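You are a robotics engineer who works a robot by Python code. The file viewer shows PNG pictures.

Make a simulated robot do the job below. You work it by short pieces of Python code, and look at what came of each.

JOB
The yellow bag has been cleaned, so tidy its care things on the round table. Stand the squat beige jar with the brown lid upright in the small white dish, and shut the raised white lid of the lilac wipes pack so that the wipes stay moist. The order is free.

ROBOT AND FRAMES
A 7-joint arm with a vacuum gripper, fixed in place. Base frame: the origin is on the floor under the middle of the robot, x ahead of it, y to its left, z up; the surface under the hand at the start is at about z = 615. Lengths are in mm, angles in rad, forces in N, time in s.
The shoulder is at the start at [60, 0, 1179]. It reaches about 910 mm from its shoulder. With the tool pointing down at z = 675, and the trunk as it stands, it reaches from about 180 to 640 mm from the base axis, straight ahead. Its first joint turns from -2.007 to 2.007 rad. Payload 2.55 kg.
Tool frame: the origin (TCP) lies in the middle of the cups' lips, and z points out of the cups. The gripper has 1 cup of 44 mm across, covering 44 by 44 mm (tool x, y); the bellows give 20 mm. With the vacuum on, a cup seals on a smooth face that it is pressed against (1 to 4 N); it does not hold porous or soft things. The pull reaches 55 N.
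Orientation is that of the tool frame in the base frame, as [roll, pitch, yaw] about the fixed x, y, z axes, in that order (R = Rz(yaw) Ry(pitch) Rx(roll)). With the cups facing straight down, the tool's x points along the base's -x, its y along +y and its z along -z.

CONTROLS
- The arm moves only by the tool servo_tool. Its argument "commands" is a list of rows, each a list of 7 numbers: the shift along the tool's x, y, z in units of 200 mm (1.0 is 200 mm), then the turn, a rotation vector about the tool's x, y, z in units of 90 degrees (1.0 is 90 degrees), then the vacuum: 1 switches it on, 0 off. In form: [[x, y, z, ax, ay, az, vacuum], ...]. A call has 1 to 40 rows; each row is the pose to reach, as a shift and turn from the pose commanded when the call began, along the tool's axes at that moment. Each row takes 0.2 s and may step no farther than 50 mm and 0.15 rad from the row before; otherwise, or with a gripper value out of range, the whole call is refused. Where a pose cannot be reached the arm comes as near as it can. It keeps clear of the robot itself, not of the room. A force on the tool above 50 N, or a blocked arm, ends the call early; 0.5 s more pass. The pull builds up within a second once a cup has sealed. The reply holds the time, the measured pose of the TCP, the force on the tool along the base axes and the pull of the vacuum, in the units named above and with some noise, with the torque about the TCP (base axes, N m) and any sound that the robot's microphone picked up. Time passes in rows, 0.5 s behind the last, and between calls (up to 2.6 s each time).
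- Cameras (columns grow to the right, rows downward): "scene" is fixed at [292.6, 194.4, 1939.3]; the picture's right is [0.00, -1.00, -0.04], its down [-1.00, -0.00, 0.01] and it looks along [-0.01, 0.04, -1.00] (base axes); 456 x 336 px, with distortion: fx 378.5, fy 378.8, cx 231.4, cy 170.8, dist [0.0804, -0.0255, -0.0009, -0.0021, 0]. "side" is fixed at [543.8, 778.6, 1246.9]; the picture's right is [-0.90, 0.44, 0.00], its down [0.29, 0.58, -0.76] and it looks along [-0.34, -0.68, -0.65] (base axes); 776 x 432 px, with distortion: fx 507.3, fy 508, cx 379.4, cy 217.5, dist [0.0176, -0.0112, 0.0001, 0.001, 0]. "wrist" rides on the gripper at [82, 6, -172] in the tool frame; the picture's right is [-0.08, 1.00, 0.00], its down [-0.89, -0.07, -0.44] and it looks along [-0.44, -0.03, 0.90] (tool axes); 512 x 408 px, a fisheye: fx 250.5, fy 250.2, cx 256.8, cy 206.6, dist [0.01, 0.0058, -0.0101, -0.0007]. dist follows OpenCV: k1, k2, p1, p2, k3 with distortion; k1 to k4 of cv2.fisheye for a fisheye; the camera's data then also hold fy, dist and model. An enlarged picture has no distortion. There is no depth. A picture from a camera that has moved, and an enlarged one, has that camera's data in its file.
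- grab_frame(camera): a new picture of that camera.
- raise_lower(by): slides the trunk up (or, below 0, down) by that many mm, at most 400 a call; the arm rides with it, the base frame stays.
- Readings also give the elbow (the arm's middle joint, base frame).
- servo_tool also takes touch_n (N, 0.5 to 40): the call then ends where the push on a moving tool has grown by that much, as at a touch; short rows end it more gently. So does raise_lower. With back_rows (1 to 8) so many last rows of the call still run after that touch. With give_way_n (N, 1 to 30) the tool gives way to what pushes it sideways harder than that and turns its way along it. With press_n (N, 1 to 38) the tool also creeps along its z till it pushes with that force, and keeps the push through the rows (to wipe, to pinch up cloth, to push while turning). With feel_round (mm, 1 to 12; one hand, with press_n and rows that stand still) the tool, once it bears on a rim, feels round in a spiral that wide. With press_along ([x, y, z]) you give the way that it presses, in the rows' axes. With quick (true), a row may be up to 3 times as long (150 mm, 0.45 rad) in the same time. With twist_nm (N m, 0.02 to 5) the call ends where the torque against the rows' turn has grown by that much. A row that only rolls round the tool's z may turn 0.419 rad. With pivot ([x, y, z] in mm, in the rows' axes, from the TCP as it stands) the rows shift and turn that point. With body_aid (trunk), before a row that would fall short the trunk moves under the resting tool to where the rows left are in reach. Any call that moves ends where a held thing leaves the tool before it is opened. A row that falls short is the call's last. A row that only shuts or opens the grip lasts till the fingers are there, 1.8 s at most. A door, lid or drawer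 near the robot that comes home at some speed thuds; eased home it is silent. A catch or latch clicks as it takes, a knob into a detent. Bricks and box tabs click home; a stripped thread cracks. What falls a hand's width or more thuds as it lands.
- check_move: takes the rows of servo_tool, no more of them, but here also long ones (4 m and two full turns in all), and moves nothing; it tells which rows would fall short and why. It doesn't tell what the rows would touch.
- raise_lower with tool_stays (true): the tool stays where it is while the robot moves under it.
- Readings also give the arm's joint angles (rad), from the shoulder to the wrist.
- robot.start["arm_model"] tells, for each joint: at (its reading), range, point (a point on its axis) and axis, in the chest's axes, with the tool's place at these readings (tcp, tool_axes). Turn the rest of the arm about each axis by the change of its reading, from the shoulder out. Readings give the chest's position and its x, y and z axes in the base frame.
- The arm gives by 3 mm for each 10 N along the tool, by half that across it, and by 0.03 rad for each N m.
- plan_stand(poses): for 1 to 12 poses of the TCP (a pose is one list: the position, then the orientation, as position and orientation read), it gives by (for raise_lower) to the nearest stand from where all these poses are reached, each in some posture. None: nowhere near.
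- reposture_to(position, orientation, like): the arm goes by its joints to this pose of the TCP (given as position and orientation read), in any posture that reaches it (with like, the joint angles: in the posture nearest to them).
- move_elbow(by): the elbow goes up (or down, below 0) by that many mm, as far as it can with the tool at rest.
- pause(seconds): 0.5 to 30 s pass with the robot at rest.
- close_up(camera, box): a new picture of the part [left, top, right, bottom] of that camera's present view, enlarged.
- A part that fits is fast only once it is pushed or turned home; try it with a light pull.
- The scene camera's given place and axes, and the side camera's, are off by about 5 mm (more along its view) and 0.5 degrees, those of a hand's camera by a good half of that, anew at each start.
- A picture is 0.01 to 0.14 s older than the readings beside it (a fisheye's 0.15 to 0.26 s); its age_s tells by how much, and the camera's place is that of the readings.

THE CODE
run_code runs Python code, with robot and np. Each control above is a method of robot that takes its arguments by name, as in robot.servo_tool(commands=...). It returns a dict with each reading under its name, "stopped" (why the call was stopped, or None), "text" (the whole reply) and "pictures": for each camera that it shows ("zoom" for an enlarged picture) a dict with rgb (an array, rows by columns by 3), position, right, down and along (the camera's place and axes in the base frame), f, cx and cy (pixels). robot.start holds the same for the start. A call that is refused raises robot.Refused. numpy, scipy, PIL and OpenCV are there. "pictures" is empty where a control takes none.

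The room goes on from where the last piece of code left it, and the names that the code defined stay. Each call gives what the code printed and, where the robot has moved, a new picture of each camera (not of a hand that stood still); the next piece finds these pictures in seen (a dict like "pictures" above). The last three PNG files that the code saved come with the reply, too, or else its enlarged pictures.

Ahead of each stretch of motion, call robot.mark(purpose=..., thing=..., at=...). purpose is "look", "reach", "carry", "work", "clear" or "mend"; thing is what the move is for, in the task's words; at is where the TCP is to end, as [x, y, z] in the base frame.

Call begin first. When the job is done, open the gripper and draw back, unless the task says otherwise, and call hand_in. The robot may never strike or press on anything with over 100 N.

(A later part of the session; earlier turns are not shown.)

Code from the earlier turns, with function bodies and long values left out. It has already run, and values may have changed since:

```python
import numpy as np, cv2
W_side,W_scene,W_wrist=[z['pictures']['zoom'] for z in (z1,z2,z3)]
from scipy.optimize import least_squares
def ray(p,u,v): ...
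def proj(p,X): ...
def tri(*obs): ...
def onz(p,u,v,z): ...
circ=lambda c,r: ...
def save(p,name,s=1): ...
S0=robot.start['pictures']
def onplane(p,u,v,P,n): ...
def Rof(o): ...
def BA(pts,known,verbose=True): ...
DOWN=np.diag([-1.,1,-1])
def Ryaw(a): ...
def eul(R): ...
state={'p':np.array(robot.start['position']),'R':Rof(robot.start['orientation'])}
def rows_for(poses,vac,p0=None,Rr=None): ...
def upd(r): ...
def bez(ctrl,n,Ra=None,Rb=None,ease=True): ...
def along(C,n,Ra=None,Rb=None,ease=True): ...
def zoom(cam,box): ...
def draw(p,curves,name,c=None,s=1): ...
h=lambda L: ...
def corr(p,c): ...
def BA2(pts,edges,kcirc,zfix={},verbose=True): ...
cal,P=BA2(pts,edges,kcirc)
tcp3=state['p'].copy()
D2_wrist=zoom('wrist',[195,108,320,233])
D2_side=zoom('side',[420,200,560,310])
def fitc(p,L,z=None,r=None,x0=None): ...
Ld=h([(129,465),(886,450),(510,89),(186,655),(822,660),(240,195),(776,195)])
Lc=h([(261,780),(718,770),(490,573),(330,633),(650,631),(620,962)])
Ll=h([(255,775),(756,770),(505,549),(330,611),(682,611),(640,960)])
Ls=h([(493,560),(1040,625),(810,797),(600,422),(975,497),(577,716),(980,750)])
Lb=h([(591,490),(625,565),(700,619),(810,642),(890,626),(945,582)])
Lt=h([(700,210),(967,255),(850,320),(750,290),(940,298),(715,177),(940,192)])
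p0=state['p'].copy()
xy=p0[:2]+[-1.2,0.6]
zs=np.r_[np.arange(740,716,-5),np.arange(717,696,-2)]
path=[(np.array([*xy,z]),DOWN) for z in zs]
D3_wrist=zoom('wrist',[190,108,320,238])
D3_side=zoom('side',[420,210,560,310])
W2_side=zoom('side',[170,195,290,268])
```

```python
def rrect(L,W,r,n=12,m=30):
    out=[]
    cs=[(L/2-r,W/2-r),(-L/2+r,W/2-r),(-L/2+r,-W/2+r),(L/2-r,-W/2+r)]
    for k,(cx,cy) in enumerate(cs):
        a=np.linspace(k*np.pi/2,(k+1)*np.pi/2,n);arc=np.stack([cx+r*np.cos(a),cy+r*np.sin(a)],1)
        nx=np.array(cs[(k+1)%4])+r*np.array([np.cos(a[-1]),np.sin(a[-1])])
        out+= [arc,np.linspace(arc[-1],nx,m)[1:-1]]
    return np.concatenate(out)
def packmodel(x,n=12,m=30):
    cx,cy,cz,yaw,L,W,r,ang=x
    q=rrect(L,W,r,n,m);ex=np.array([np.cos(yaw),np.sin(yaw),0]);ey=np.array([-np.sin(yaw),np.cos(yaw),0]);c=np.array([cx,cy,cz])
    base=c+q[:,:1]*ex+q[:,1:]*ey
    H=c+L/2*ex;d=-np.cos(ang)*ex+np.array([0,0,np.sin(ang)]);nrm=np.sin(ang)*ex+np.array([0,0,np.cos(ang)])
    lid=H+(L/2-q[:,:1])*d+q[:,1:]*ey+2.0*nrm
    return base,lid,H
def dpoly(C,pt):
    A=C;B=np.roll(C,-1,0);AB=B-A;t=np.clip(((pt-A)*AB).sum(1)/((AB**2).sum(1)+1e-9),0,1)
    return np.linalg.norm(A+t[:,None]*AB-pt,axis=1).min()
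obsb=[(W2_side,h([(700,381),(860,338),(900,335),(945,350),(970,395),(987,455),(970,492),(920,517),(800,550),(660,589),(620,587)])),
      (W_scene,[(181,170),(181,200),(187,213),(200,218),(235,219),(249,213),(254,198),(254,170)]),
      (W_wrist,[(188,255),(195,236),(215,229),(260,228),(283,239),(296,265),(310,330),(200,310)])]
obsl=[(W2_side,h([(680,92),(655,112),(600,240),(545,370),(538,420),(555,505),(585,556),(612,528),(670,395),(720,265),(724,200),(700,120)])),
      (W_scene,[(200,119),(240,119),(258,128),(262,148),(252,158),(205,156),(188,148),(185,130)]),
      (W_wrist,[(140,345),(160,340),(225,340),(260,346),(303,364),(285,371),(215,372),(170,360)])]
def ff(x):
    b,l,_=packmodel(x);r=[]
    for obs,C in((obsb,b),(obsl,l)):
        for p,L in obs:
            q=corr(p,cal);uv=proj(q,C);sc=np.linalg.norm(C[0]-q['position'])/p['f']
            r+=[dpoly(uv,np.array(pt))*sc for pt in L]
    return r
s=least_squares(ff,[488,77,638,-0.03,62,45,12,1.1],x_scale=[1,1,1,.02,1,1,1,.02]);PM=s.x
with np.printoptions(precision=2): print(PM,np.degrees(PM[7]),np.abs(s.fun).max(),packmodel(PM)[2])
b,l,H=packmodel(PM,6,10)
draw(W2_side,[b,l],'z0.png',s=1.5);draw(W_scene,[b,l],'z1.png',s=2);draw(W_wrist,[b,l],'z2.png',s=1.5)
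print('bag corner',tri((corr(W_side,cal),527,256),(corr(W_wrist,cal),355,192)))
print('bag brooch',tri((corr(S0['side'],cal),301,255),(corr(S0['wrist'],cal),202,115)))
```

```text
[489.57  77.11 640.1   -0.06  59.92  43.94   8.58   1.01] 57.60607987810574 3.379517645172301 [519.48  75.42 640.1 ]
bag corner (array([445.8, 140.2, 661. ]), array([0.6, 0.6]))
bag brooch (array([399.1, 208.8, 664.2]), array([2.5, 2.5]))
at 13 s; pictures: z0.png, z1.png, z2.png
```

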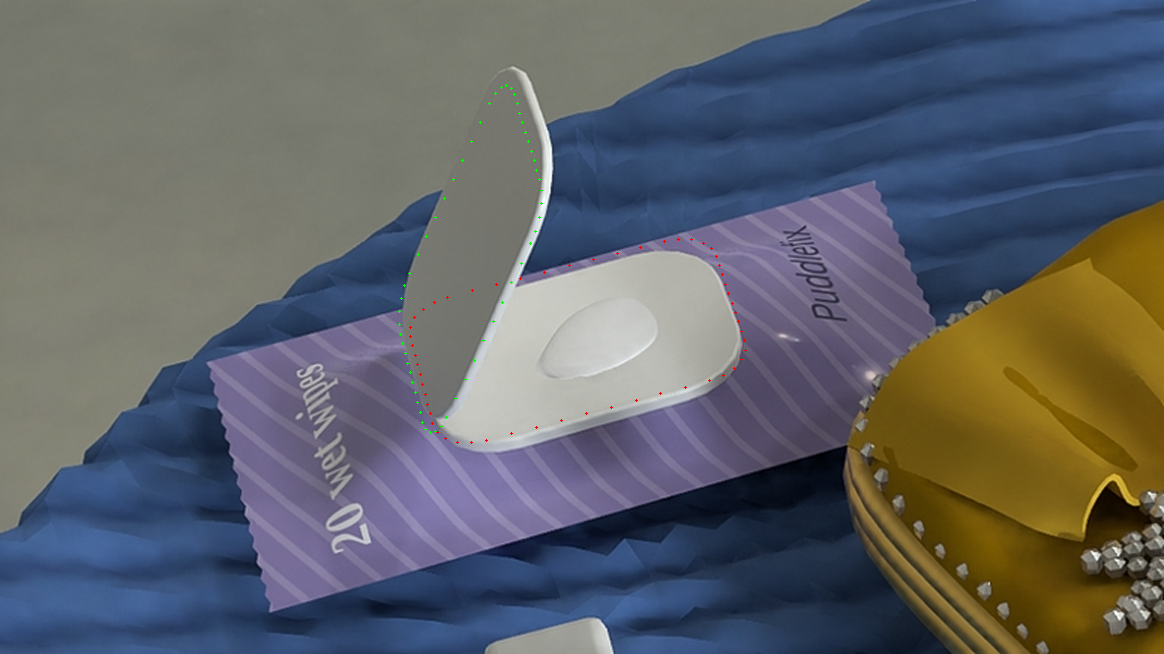

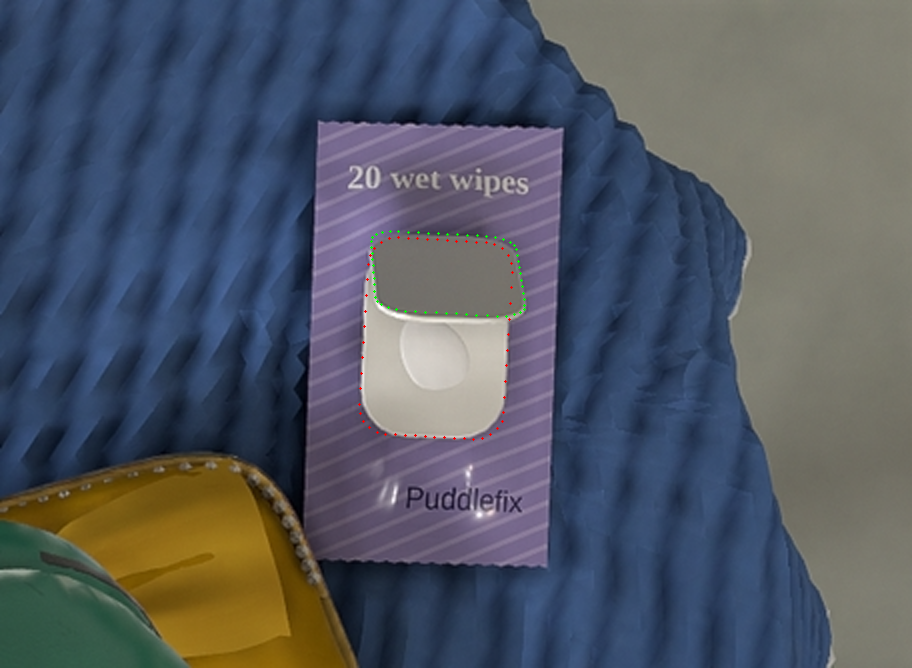

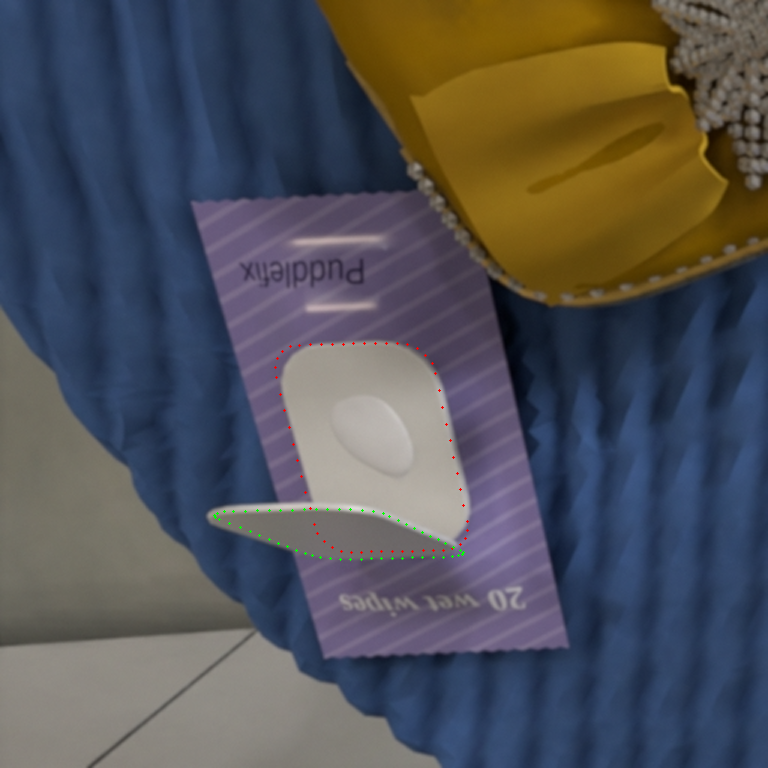

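```python
state['R']=DOWN
p0=state['p'].copy()
path=[(p0+[0,0,dz],DOWN) for dz in (0,0,0,3,12,26,42)]
robot.mark(purpose='clear',thing='squat beige jar in the small white dish',at=[float(a) for a in path[-1][0]])
r=upd(robot.servo_tool(commands=rows_for(path,0)))
if r['pull']<3 and r['stopped'] is None:
    state['R']=DOWN
    p0=state['p'].copy();goal=np.array([518,76.3,714])
    path=bez([p0,p0+[40,-30,30],goal+[-10,20,70],goal],17)
    rows=rows_for(path,0)
    print(np.array([p for p,_ in path]))
    ck=robot.check_move(commands=rows)['text'];print(ck)
    if 'every row' in ck:
        robot.mark(purpose='reach',thing='raised white lid of the lilac wipes pack',at=[float(a) for a in goal])
        r=upd(robot.servo_tool(commands=rows))
```

```text
time: 15.2
position: [138.6, 357.5, 747.7]
orientation: [3.139, -0.001, 3.141]
contact_force: [0.5, 0.0, -0.7]
torque: [0.0, 0.01, 0.01]
pull: 0.0
joint angles: [-1.349, 0.66, 0.571, 1.679, 0.016, 0.229, 1.335]
elbow: [116.0, 251.2, 1322.9]
joints allow a turn about the tool's z of: [1.571, -4.363]
trunk travel left (down, up): [-731.0, 259.0]
chest position: [-0.7, 4.2, 1179.0]
chest axes: [[1.0, 0.0, 0.0004], [0.0, 1.0, -0.0026], [-0.0004, 0.0026, 1.0]]
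[[142.1 354.9 749.9]
 [152.7 347.2 754.2]
 [169.8 334.9 758.6]
 [192.5 318.6 762.4]
 [219.6 299.3 765.5]
 [250.2 277.4 767.7]
 [283.2 253.7 768.9]
 [317.7 228.9 768.9]
 [352.5 203.8 767.8]
 [386.8 178.8 765.2]
 [419.4 154.9 761.2]
 [449.3 132.7 755.7]
 [475.3 112.9 748.4]
 [496.2  96.4 739.4]
 [510.4  84.4 728.7]
 [516.9  77.9 718.5]
 [518.   76.3 714. ]]
every row is in reach
time: 19.7
position: [518.5, 77.1, 712.8]
orientation: [3.139, 0.004, 3.14]
contact_force: [0.8, 0.1, 0.1]
torque: [-0.03, 0.01, 0.02]
pull: 0.1
joint angles: [-0.162, 0.979, 0.435, 1.274, 0.009, 0.449, 0.154]
elbow: [347.1, 47.9, 1255.1]
joints allow a turn about the tool's z of: [2.793, -3.142]
trunk travel left (down, up): [-731.0, 259.0]
chest position: [1.1, 2.5, 1178.9]
chest axes: [[1.0, 0.0, -0.0013], [0.0, 1.0, -0.0014], [0.0013, 0.0014, 1.0]]
at 20 s; pictures: scene, wrist, side
```

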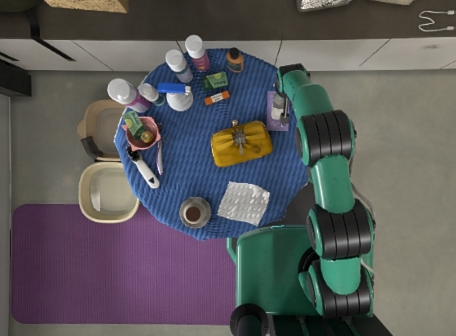

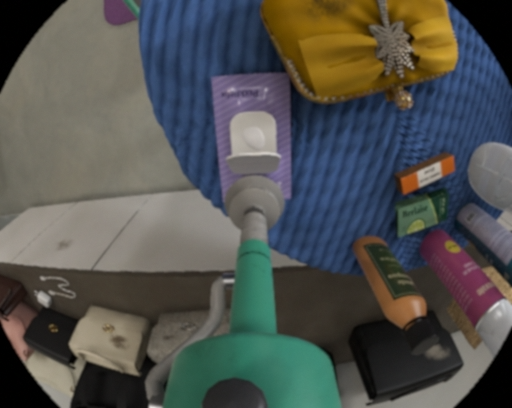

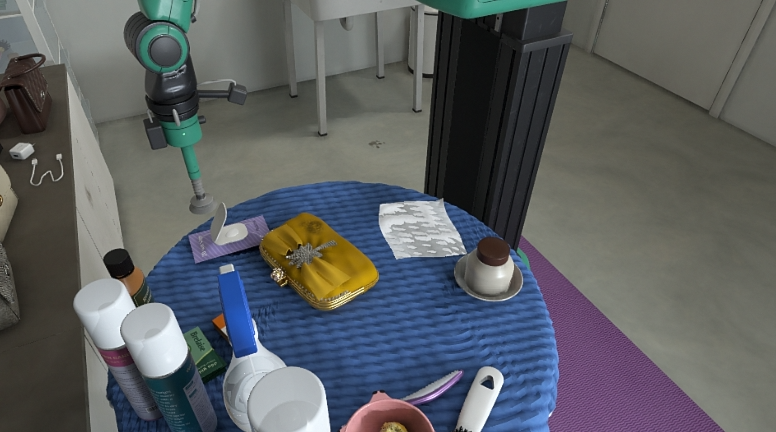

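```python
tcp5=state['p'].copy()
W3_wrist=zoom('wrist',[175,65,340,230]);W3_side=zoom('side',[160,180,300,270]);D4=zoom('side',[430,225,560,310])
b,l,H=packmodel(PM,6,10)
cs=np.array([P['c1'],P['c2'],P['c3']])
draw(W3_wrist,[b,l,circ(tcp5,22.6),cs],'z0.png',s=2);draw(W3_side,[b,l,circ(tcp5,22.6),cs],'z1.png',s=2);save(D4,'z2.png')
```

```text
at 20 s; pictures: z0.png, z1.png, z2.png
```

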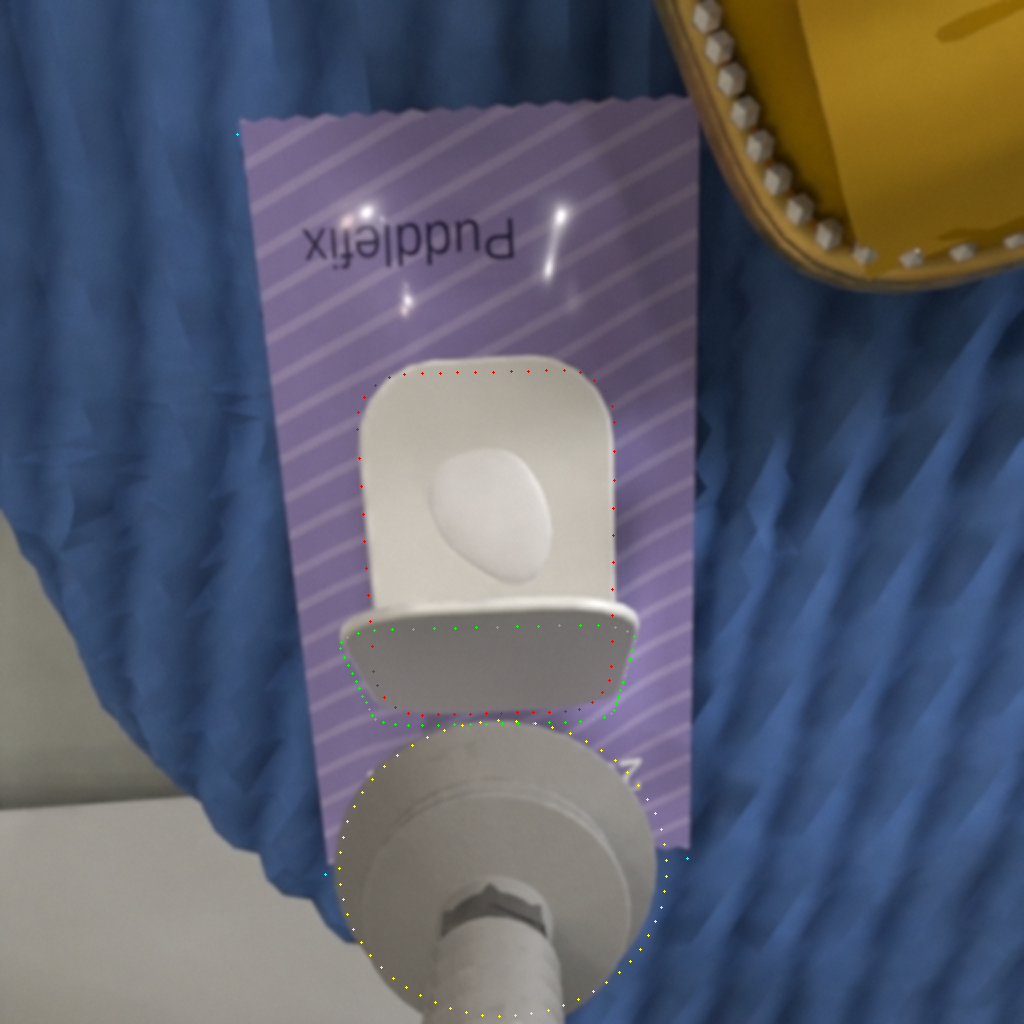

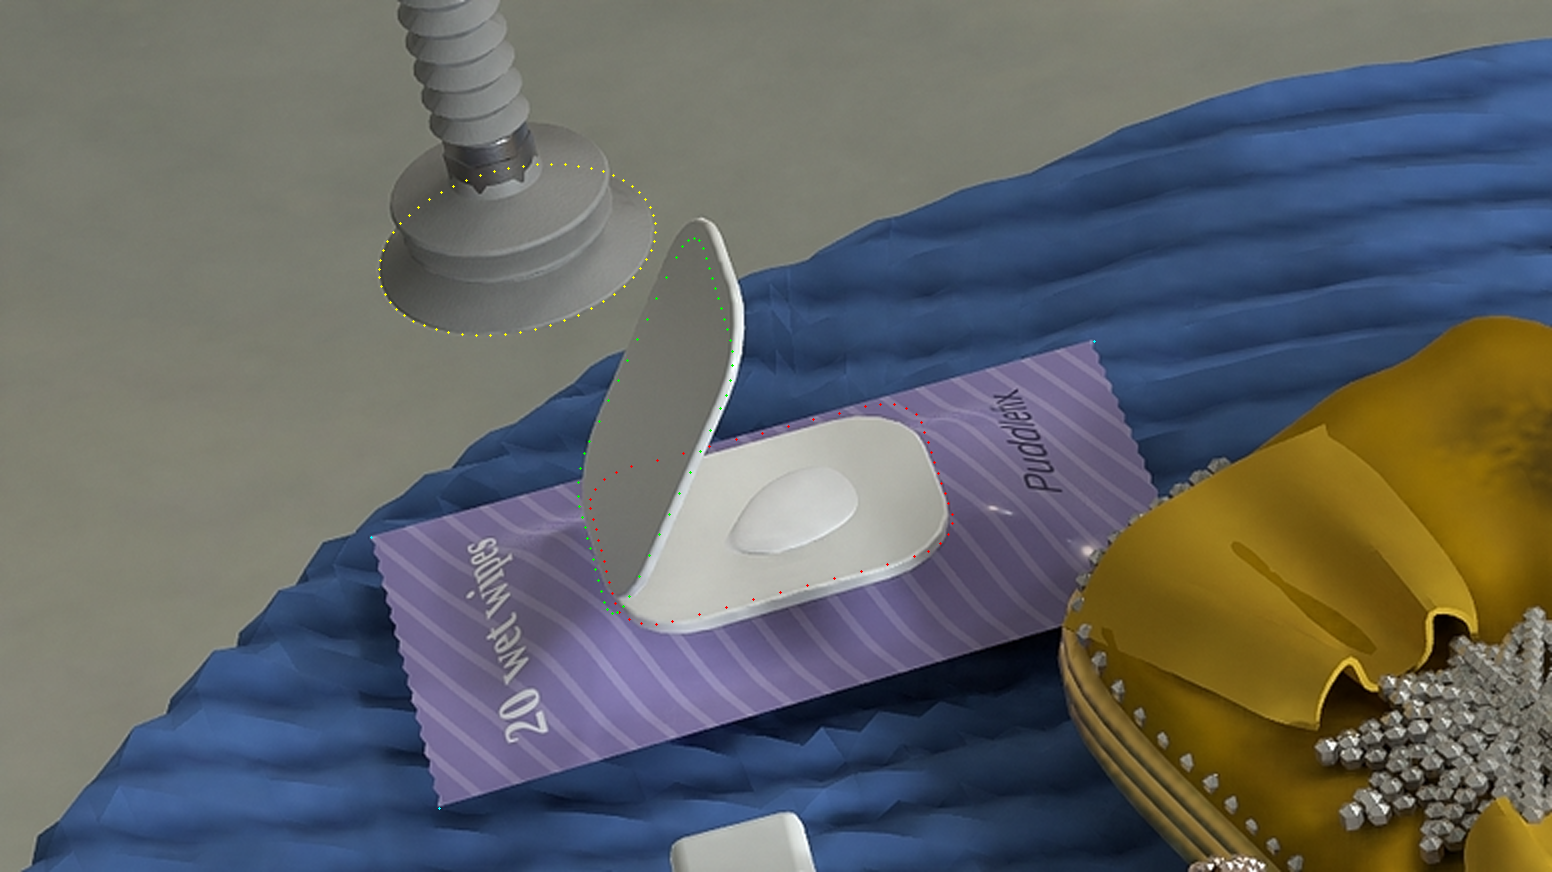

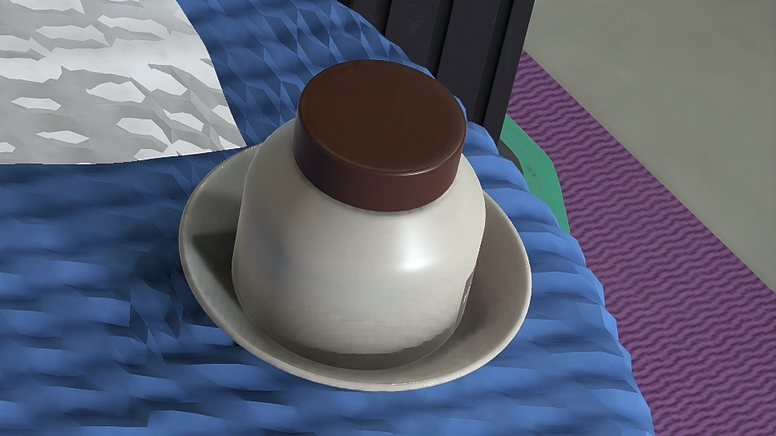

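```python
state['R']=DOWN
H=np.array([517.5,76.2,641]);ex=np.array([1,-0.035,0]);ez=np.array([0,0,1.])
def arcp(a,r):
    a=np.radians(a);return H+(-r*np.cos(a)+2*np.sin(a)+22)*ex+(r*np.sin(a)+2*np.cos(a))*ez
pp=[np.array([517.8,76.8,706]),np.array([516.3,76.5,699]),np.array([514,76.4,693])]+[arcp(a,56-(58-a)/58) for a in np.linspace(58,4,11)]+[arcp(0,55),arcp(0,55)-[0,0,2]]
print(np.array(pp))
rows=rows_for([(p,DOWN) for p in pp],0)
ck=robot.check_move(commands=rows)['text'];print(ck)
if 'every row' in ck:
    robot.mark(purpose='work',thing='raised white lid of the lilac wipes pack',at=[float(a) for a in pp[-1]])
    r=upd(robot.servo_tool(commands=rows,touch_n=6))
    W4_wrist=zoom('wrist',[160,75,350,265]);W4_side=zoom('side',[160,180,300,270])
    draw(W4_wrist,[b,cs],'z0.png',s=1.5);draw(W4_side,[b,cs],'z1.png',s=2)
```

```text
[[517.8  76.8 706. ]
 [516.3  76.5 699. ]
 [514.   76.4 693. ]
 [511.5  76.4 689.6]
 [507.1  76.6 686.6]
 [503.   76.7 683.3]
 [499.3  76.8 679.6]
 [495.9  77.  675.6]
 [492.9  77.1 671.3]
 [490.4  77.1 666.8]
 [488.2  77.2 662. ]
 [486.6  77.3 657. ]
 [485.4  77.3 652. ]
 [484.7  77.3 646.8]
 [484.5  77.4 643. ]
 [484.5  77.4 641. ]]
every row is in reach
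time: 23.7
position: [483.9, 77.5, 642.0]
orientation: [3.139, 0.004, 3.14]
contact_force: [0.1, 0.6, 0.8]
torque: [0.02, 0.0, 0.0]
pull: 0.1
joint angles: [-0.176, 1.121, 0.489, 1.222, 0.012, 0.305, 0.166]
elbow: [350.3, 51.2, 1204.2]
joints allow a turn about the tool's z of: [2.793, -3.142]
trunk travel left (down, up): [-731.0, 259.0]
chest position: [1.0, 2.5, 1178.9]
chest axes: [[1.0, 0.0, -0.0013], [0.0, 1.0, -0.0014], [0.0013, 0.0014, 1.0]]
heard: click
at 24 s; pictures: scene, wrist, side, z0.png, z1.png
```

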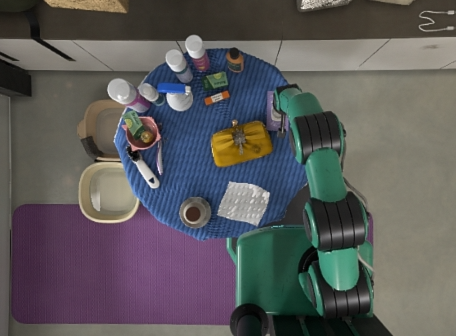

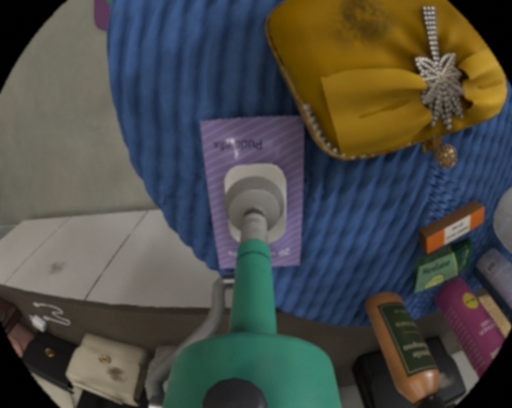

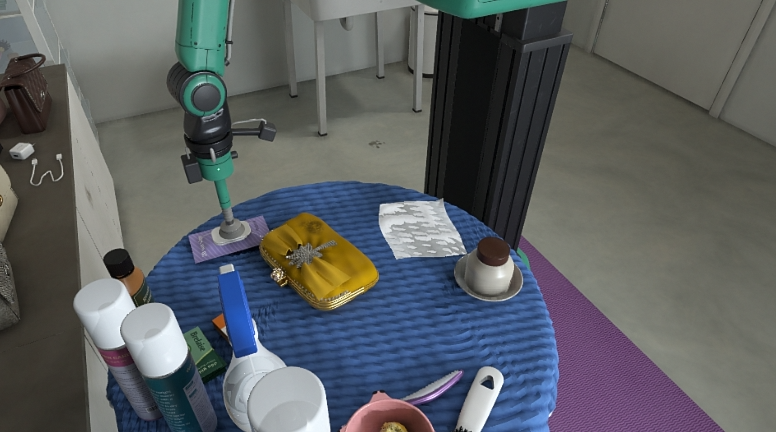

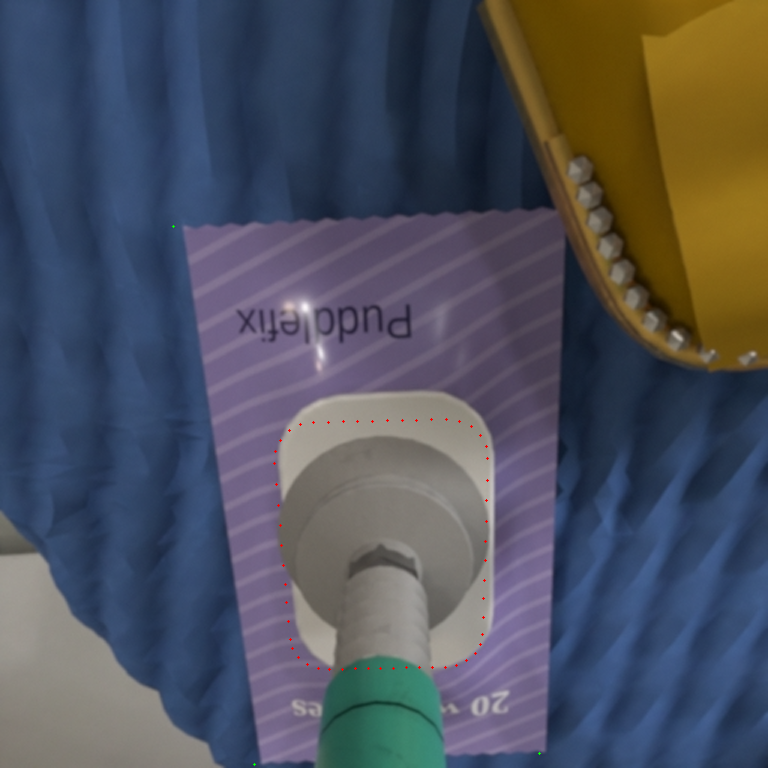

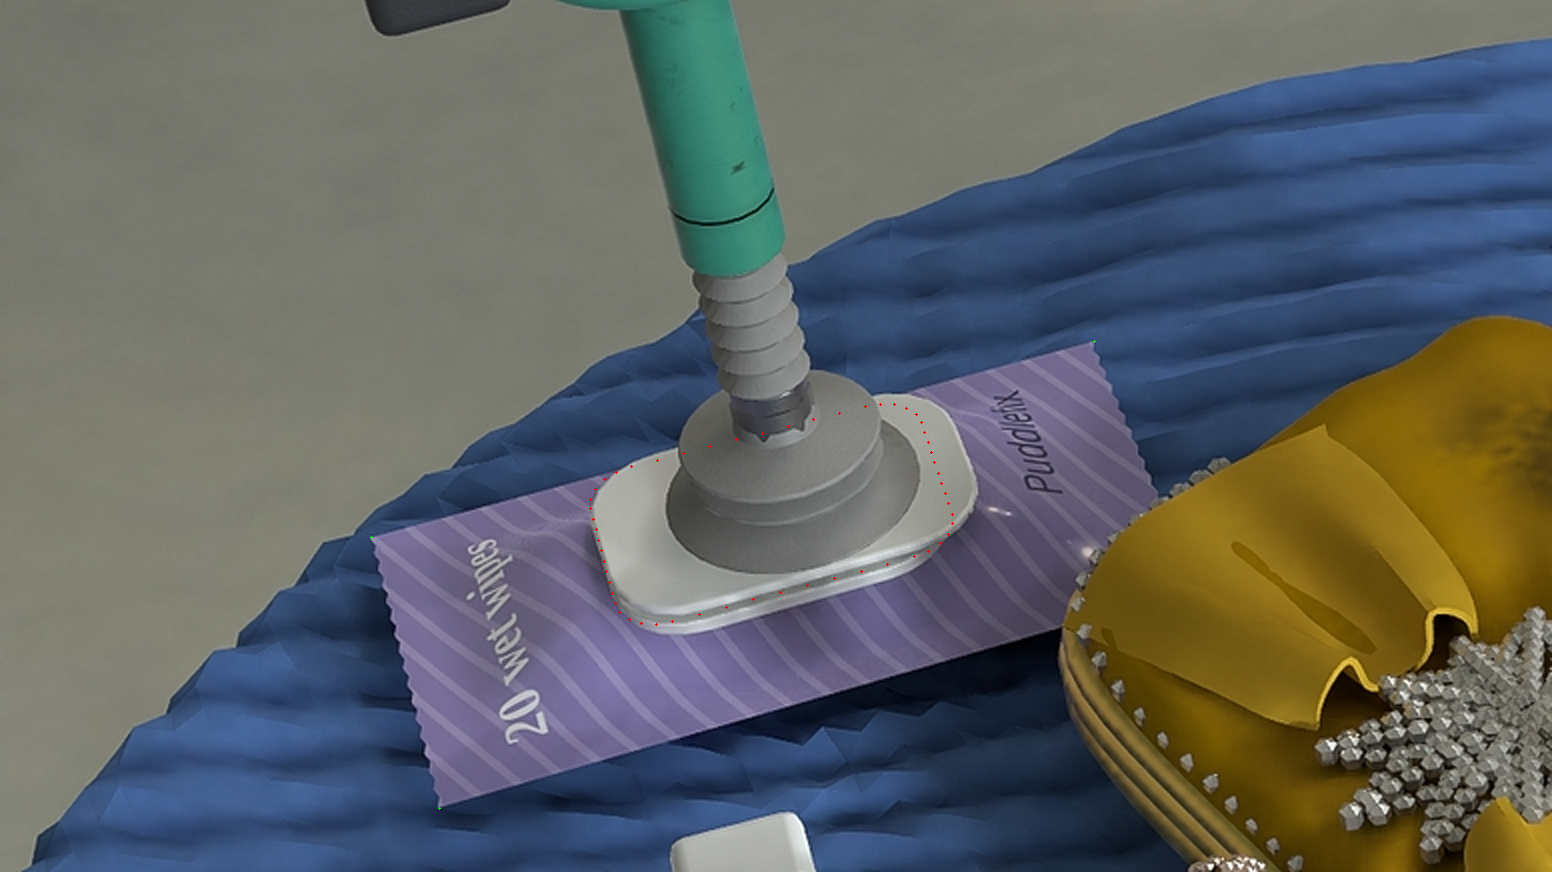

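```python
state['R']=DOWN
p0=state['p'].copy()
pp=[p0-[0,0,d] for d in np.arange(2.5,23,2.5)]
robot.mark(purpose='work',thing='white lid of the lilac wipes pack, pressed home',at=[float(p0[0]),float(p0[1]),632.])
r=upd(robot.servo_tool(commands=rows_for([(p,DOWN) for p in pp],0),touch_n=7))
W5_side=zoom('side',[170,195,290,268])
save(W5_side,'z1.png',2)
```

```text
time: 26.1
position: [484.5, 77.6, 625.4]
orientation: [3.137, 0.008, 3.14]
contact_force: [-0.8, -1.0, 5.3]
torque: [0.07, -0.04, -0.04]
pull: 0.1
joint angles: [-0.178, 1.176, 0.482, 1.175, 0.014, 0.3, 0.164]
elbow: [353.0, 52.0, 1187.7]
joints allow a turn about the tool's z of: [2.793, -3.142]
trunk travel left (down, up): [-731.0, 259.0]
chest position: [1.7, 0.9, 1179.5]
chest axes: [[1.0, 0.0, -0.0008], [0.0, 1.0, -0.0013], [0.0008, 0.0013, 1.0]]
stopped in row 9: the force on the tool changed by as much as was asked; the commanded pose now lies on the row's line, as far along as the tool got
at 26 s; pictures: scene, wrist, side, z1.png
```

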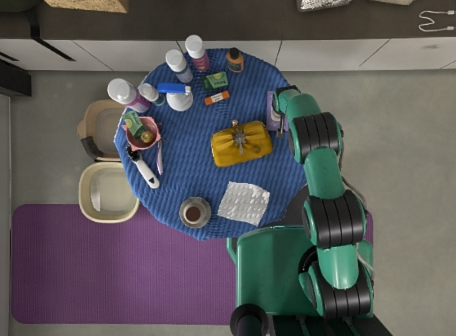

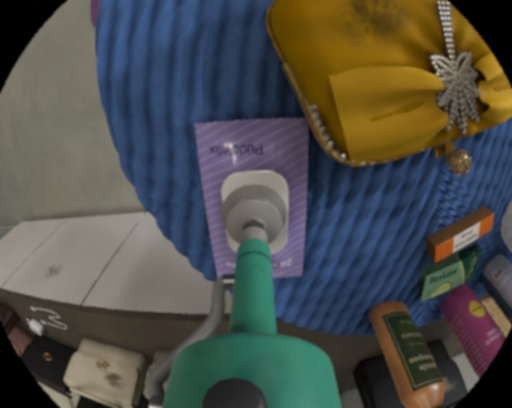

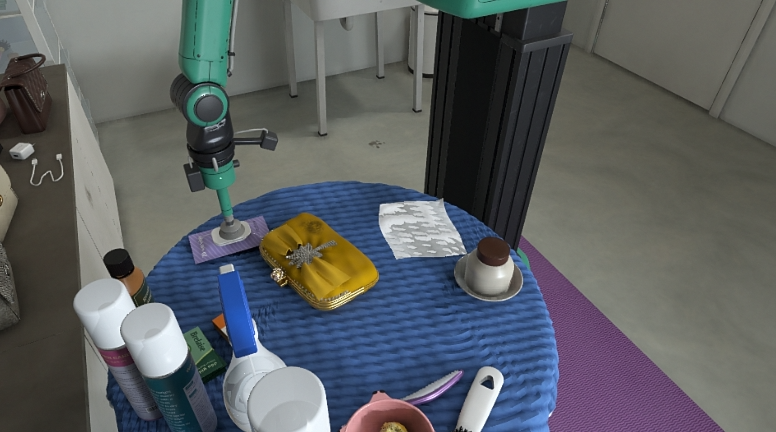

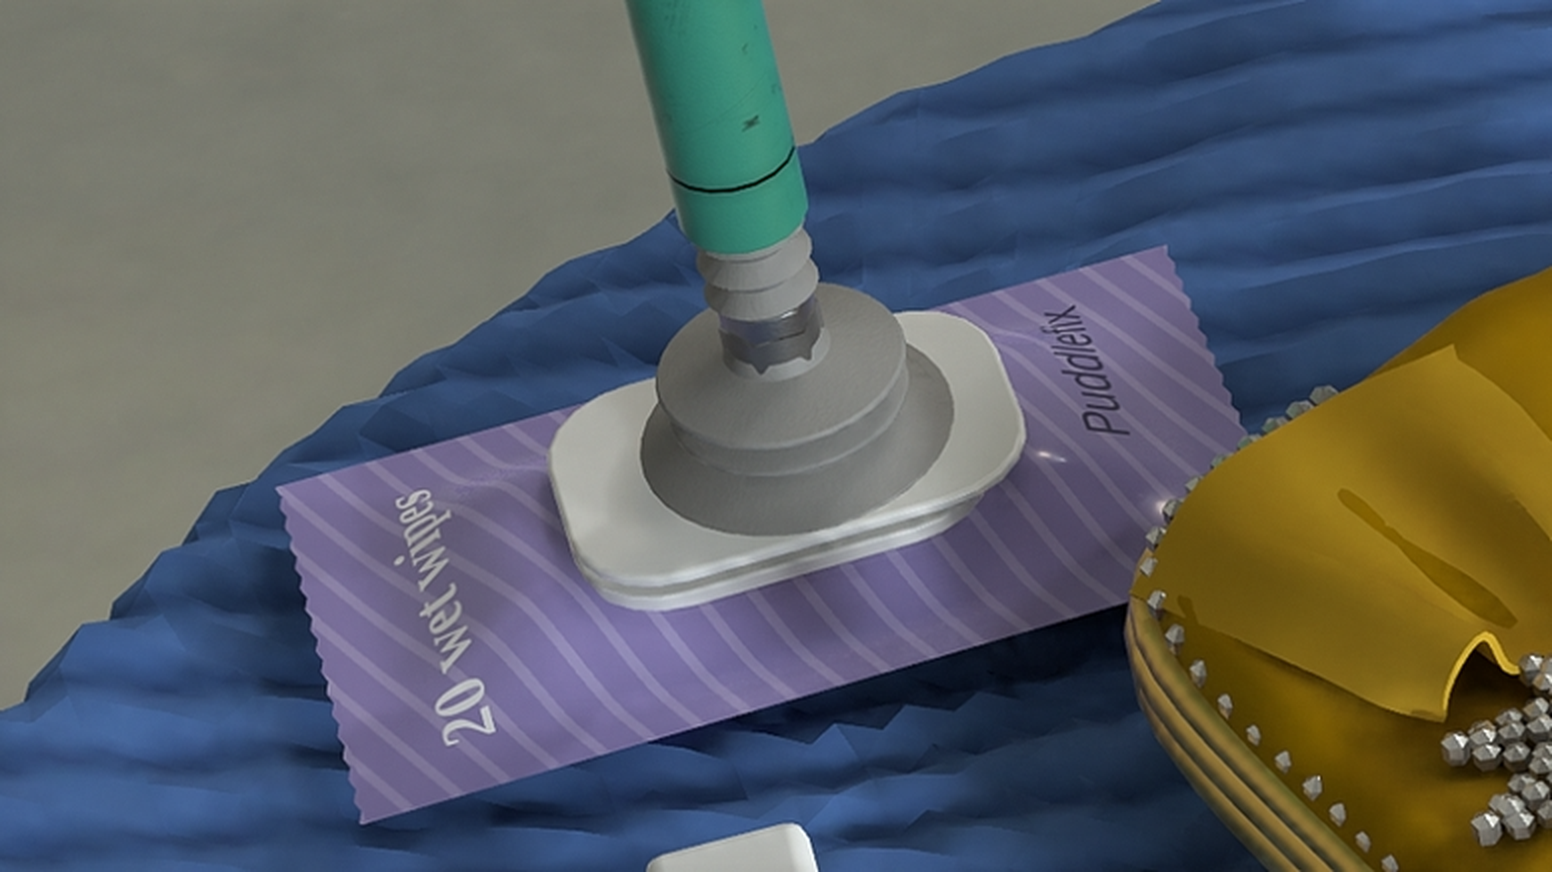

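```python
state['R']=DOWN
p0=state['p'].copy();goal=p0+[0,0,165]
robot.mark(purpose='clear',thing='lilac wipes pack',at=[float(a) for a in goal])
r=upd(robot.servo_tool(commands=rows_for(bez([p0,goal],10),0)))
W6_side=zoom('side',[170,195,290,268]);save(W6_side,'z0.png',2)
D5_scene=zoom('scene',[160,183,235,240]);save(D5_scene,'z1.png',2)
A=zoom('scene',[90,25,330,250]);save(A,'z2.png',2)
```

```text
time: 28.5
position: [482.7, 77.5, 788.9]
orientation: [3.138, 0.005, -3.139]
contact_force: [0.2, 0.0, 0.4]
torque: [-0.02, -0.01, 0.02]
pull: 0.1
joint angles: [-0.176, 0.674, 0.483, 1.531, 0.007, 0.447, 0.169]
elbow: [313.1, 43.5, 1330.9]
joints allow a turn about the tool's z of: [2.793, -3.142]
trunk travel left (down, up): [-731.0, 259.0]
chest position: [2.0, 1.1, 1179.5]
chest axes: [[1.0, 0.0, -0.0011], [0.0, 1.0, -0.0014], [0.0011, 0.0014, 1.0]]
at 28 s; pictures: scene, wrist, side, z0.png, z1.png, z2.png
```

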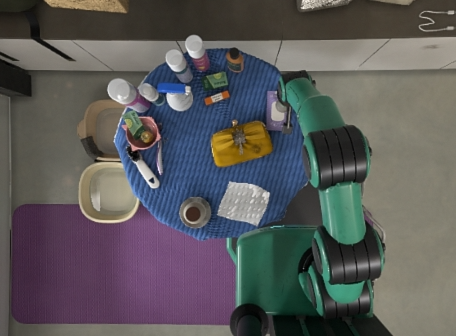

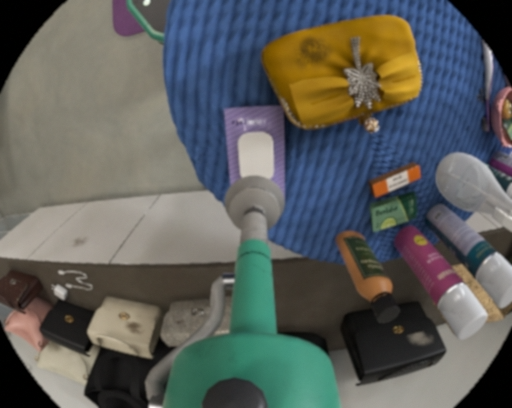

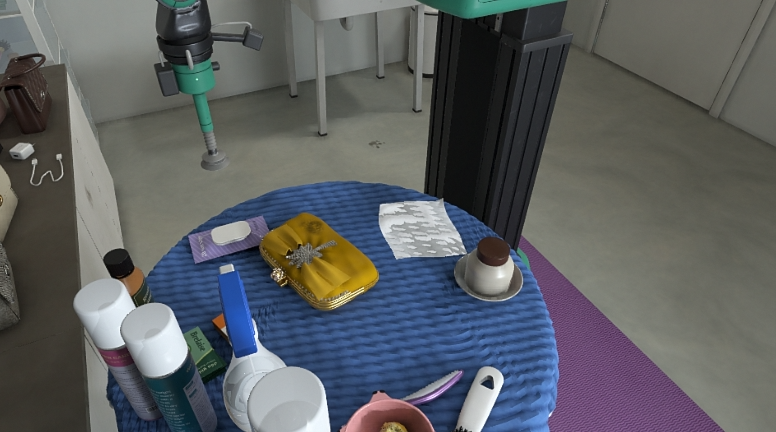

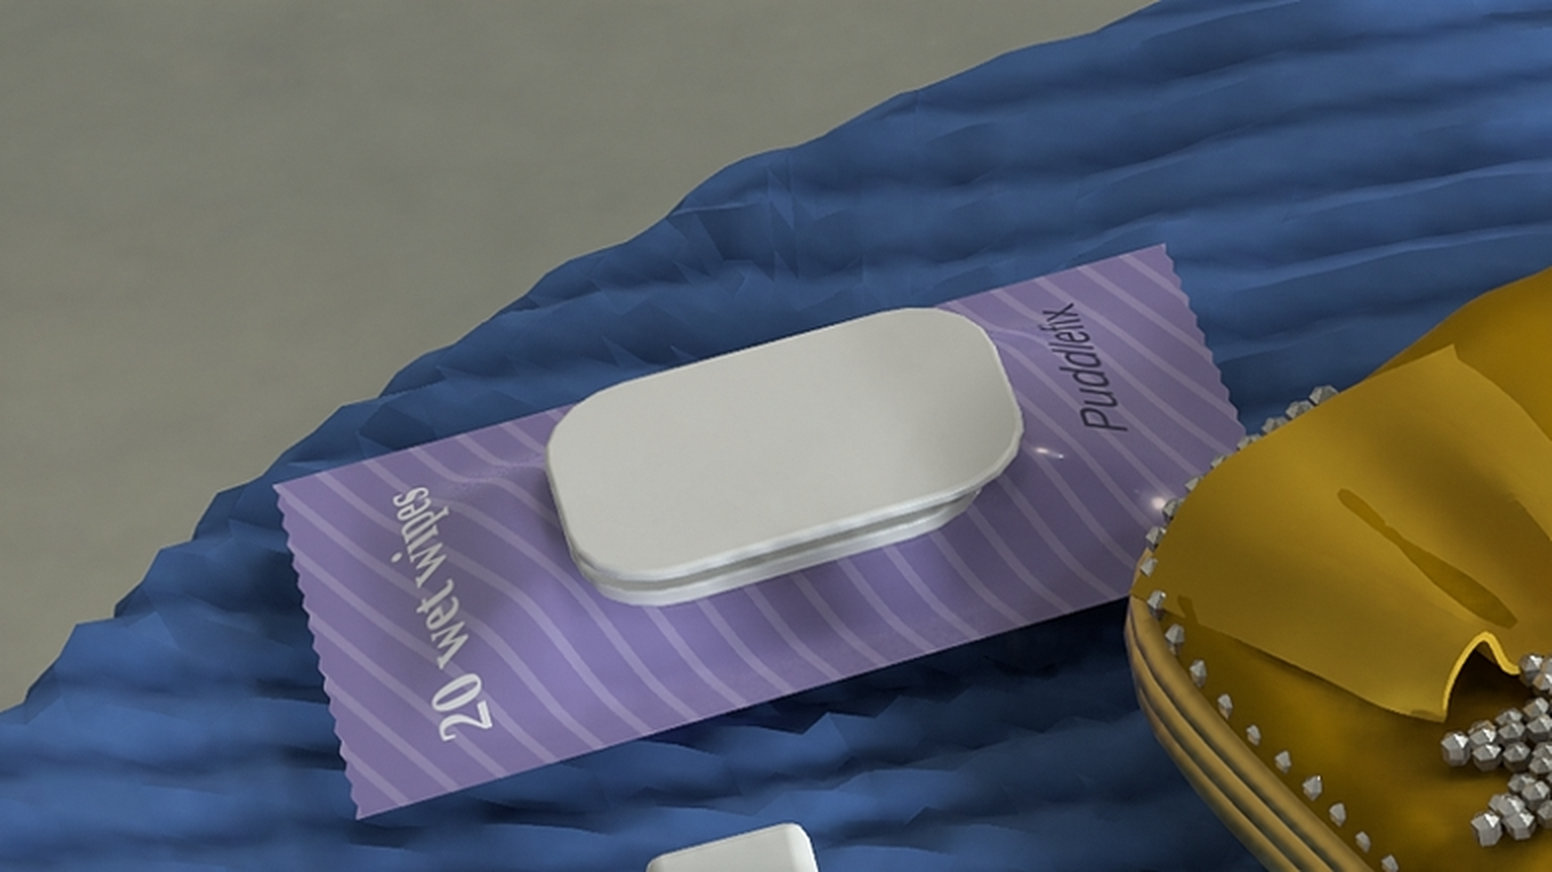

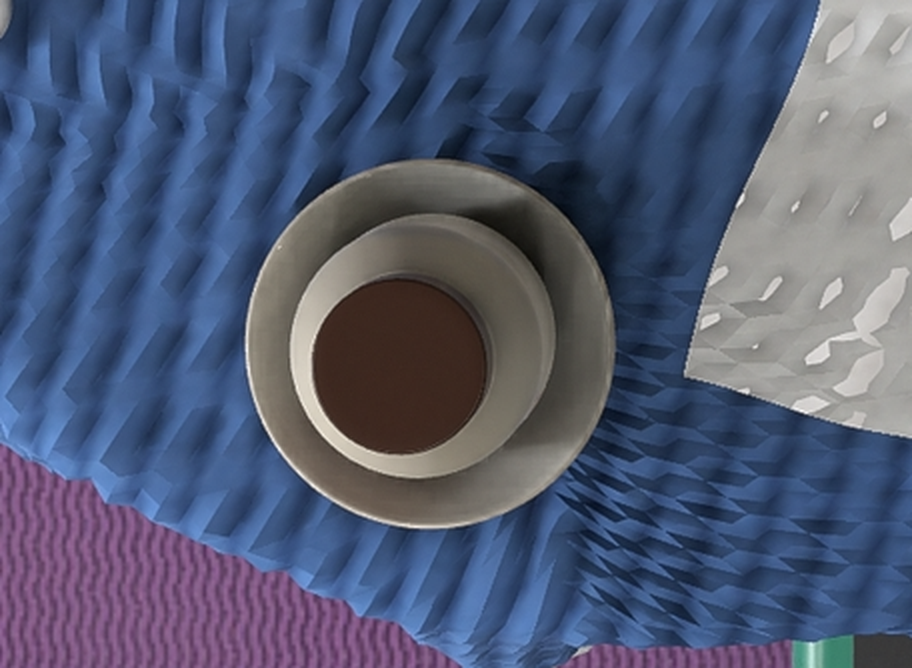

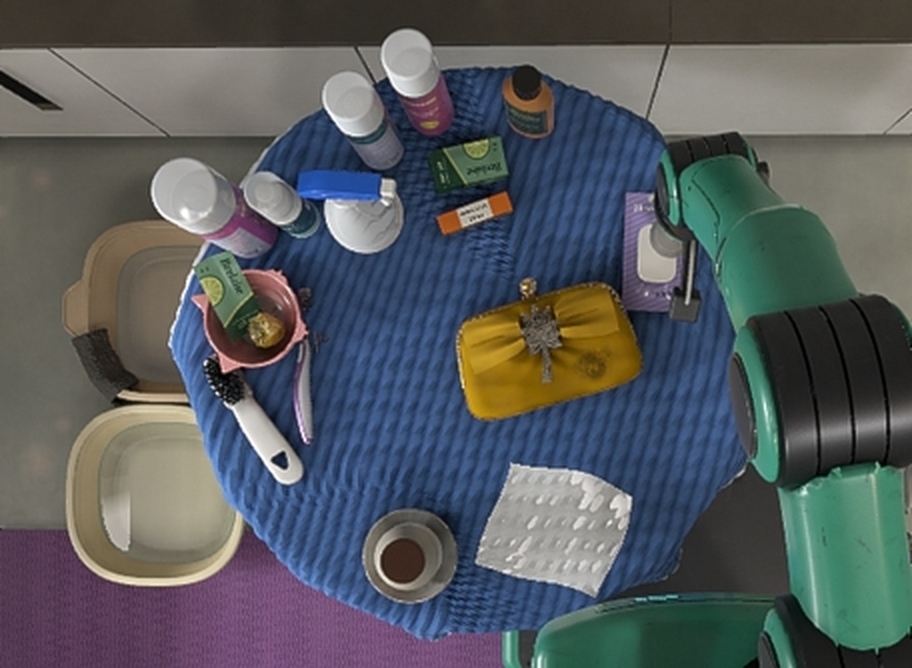

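Request:
hand_in()

```text
Handed in.
```

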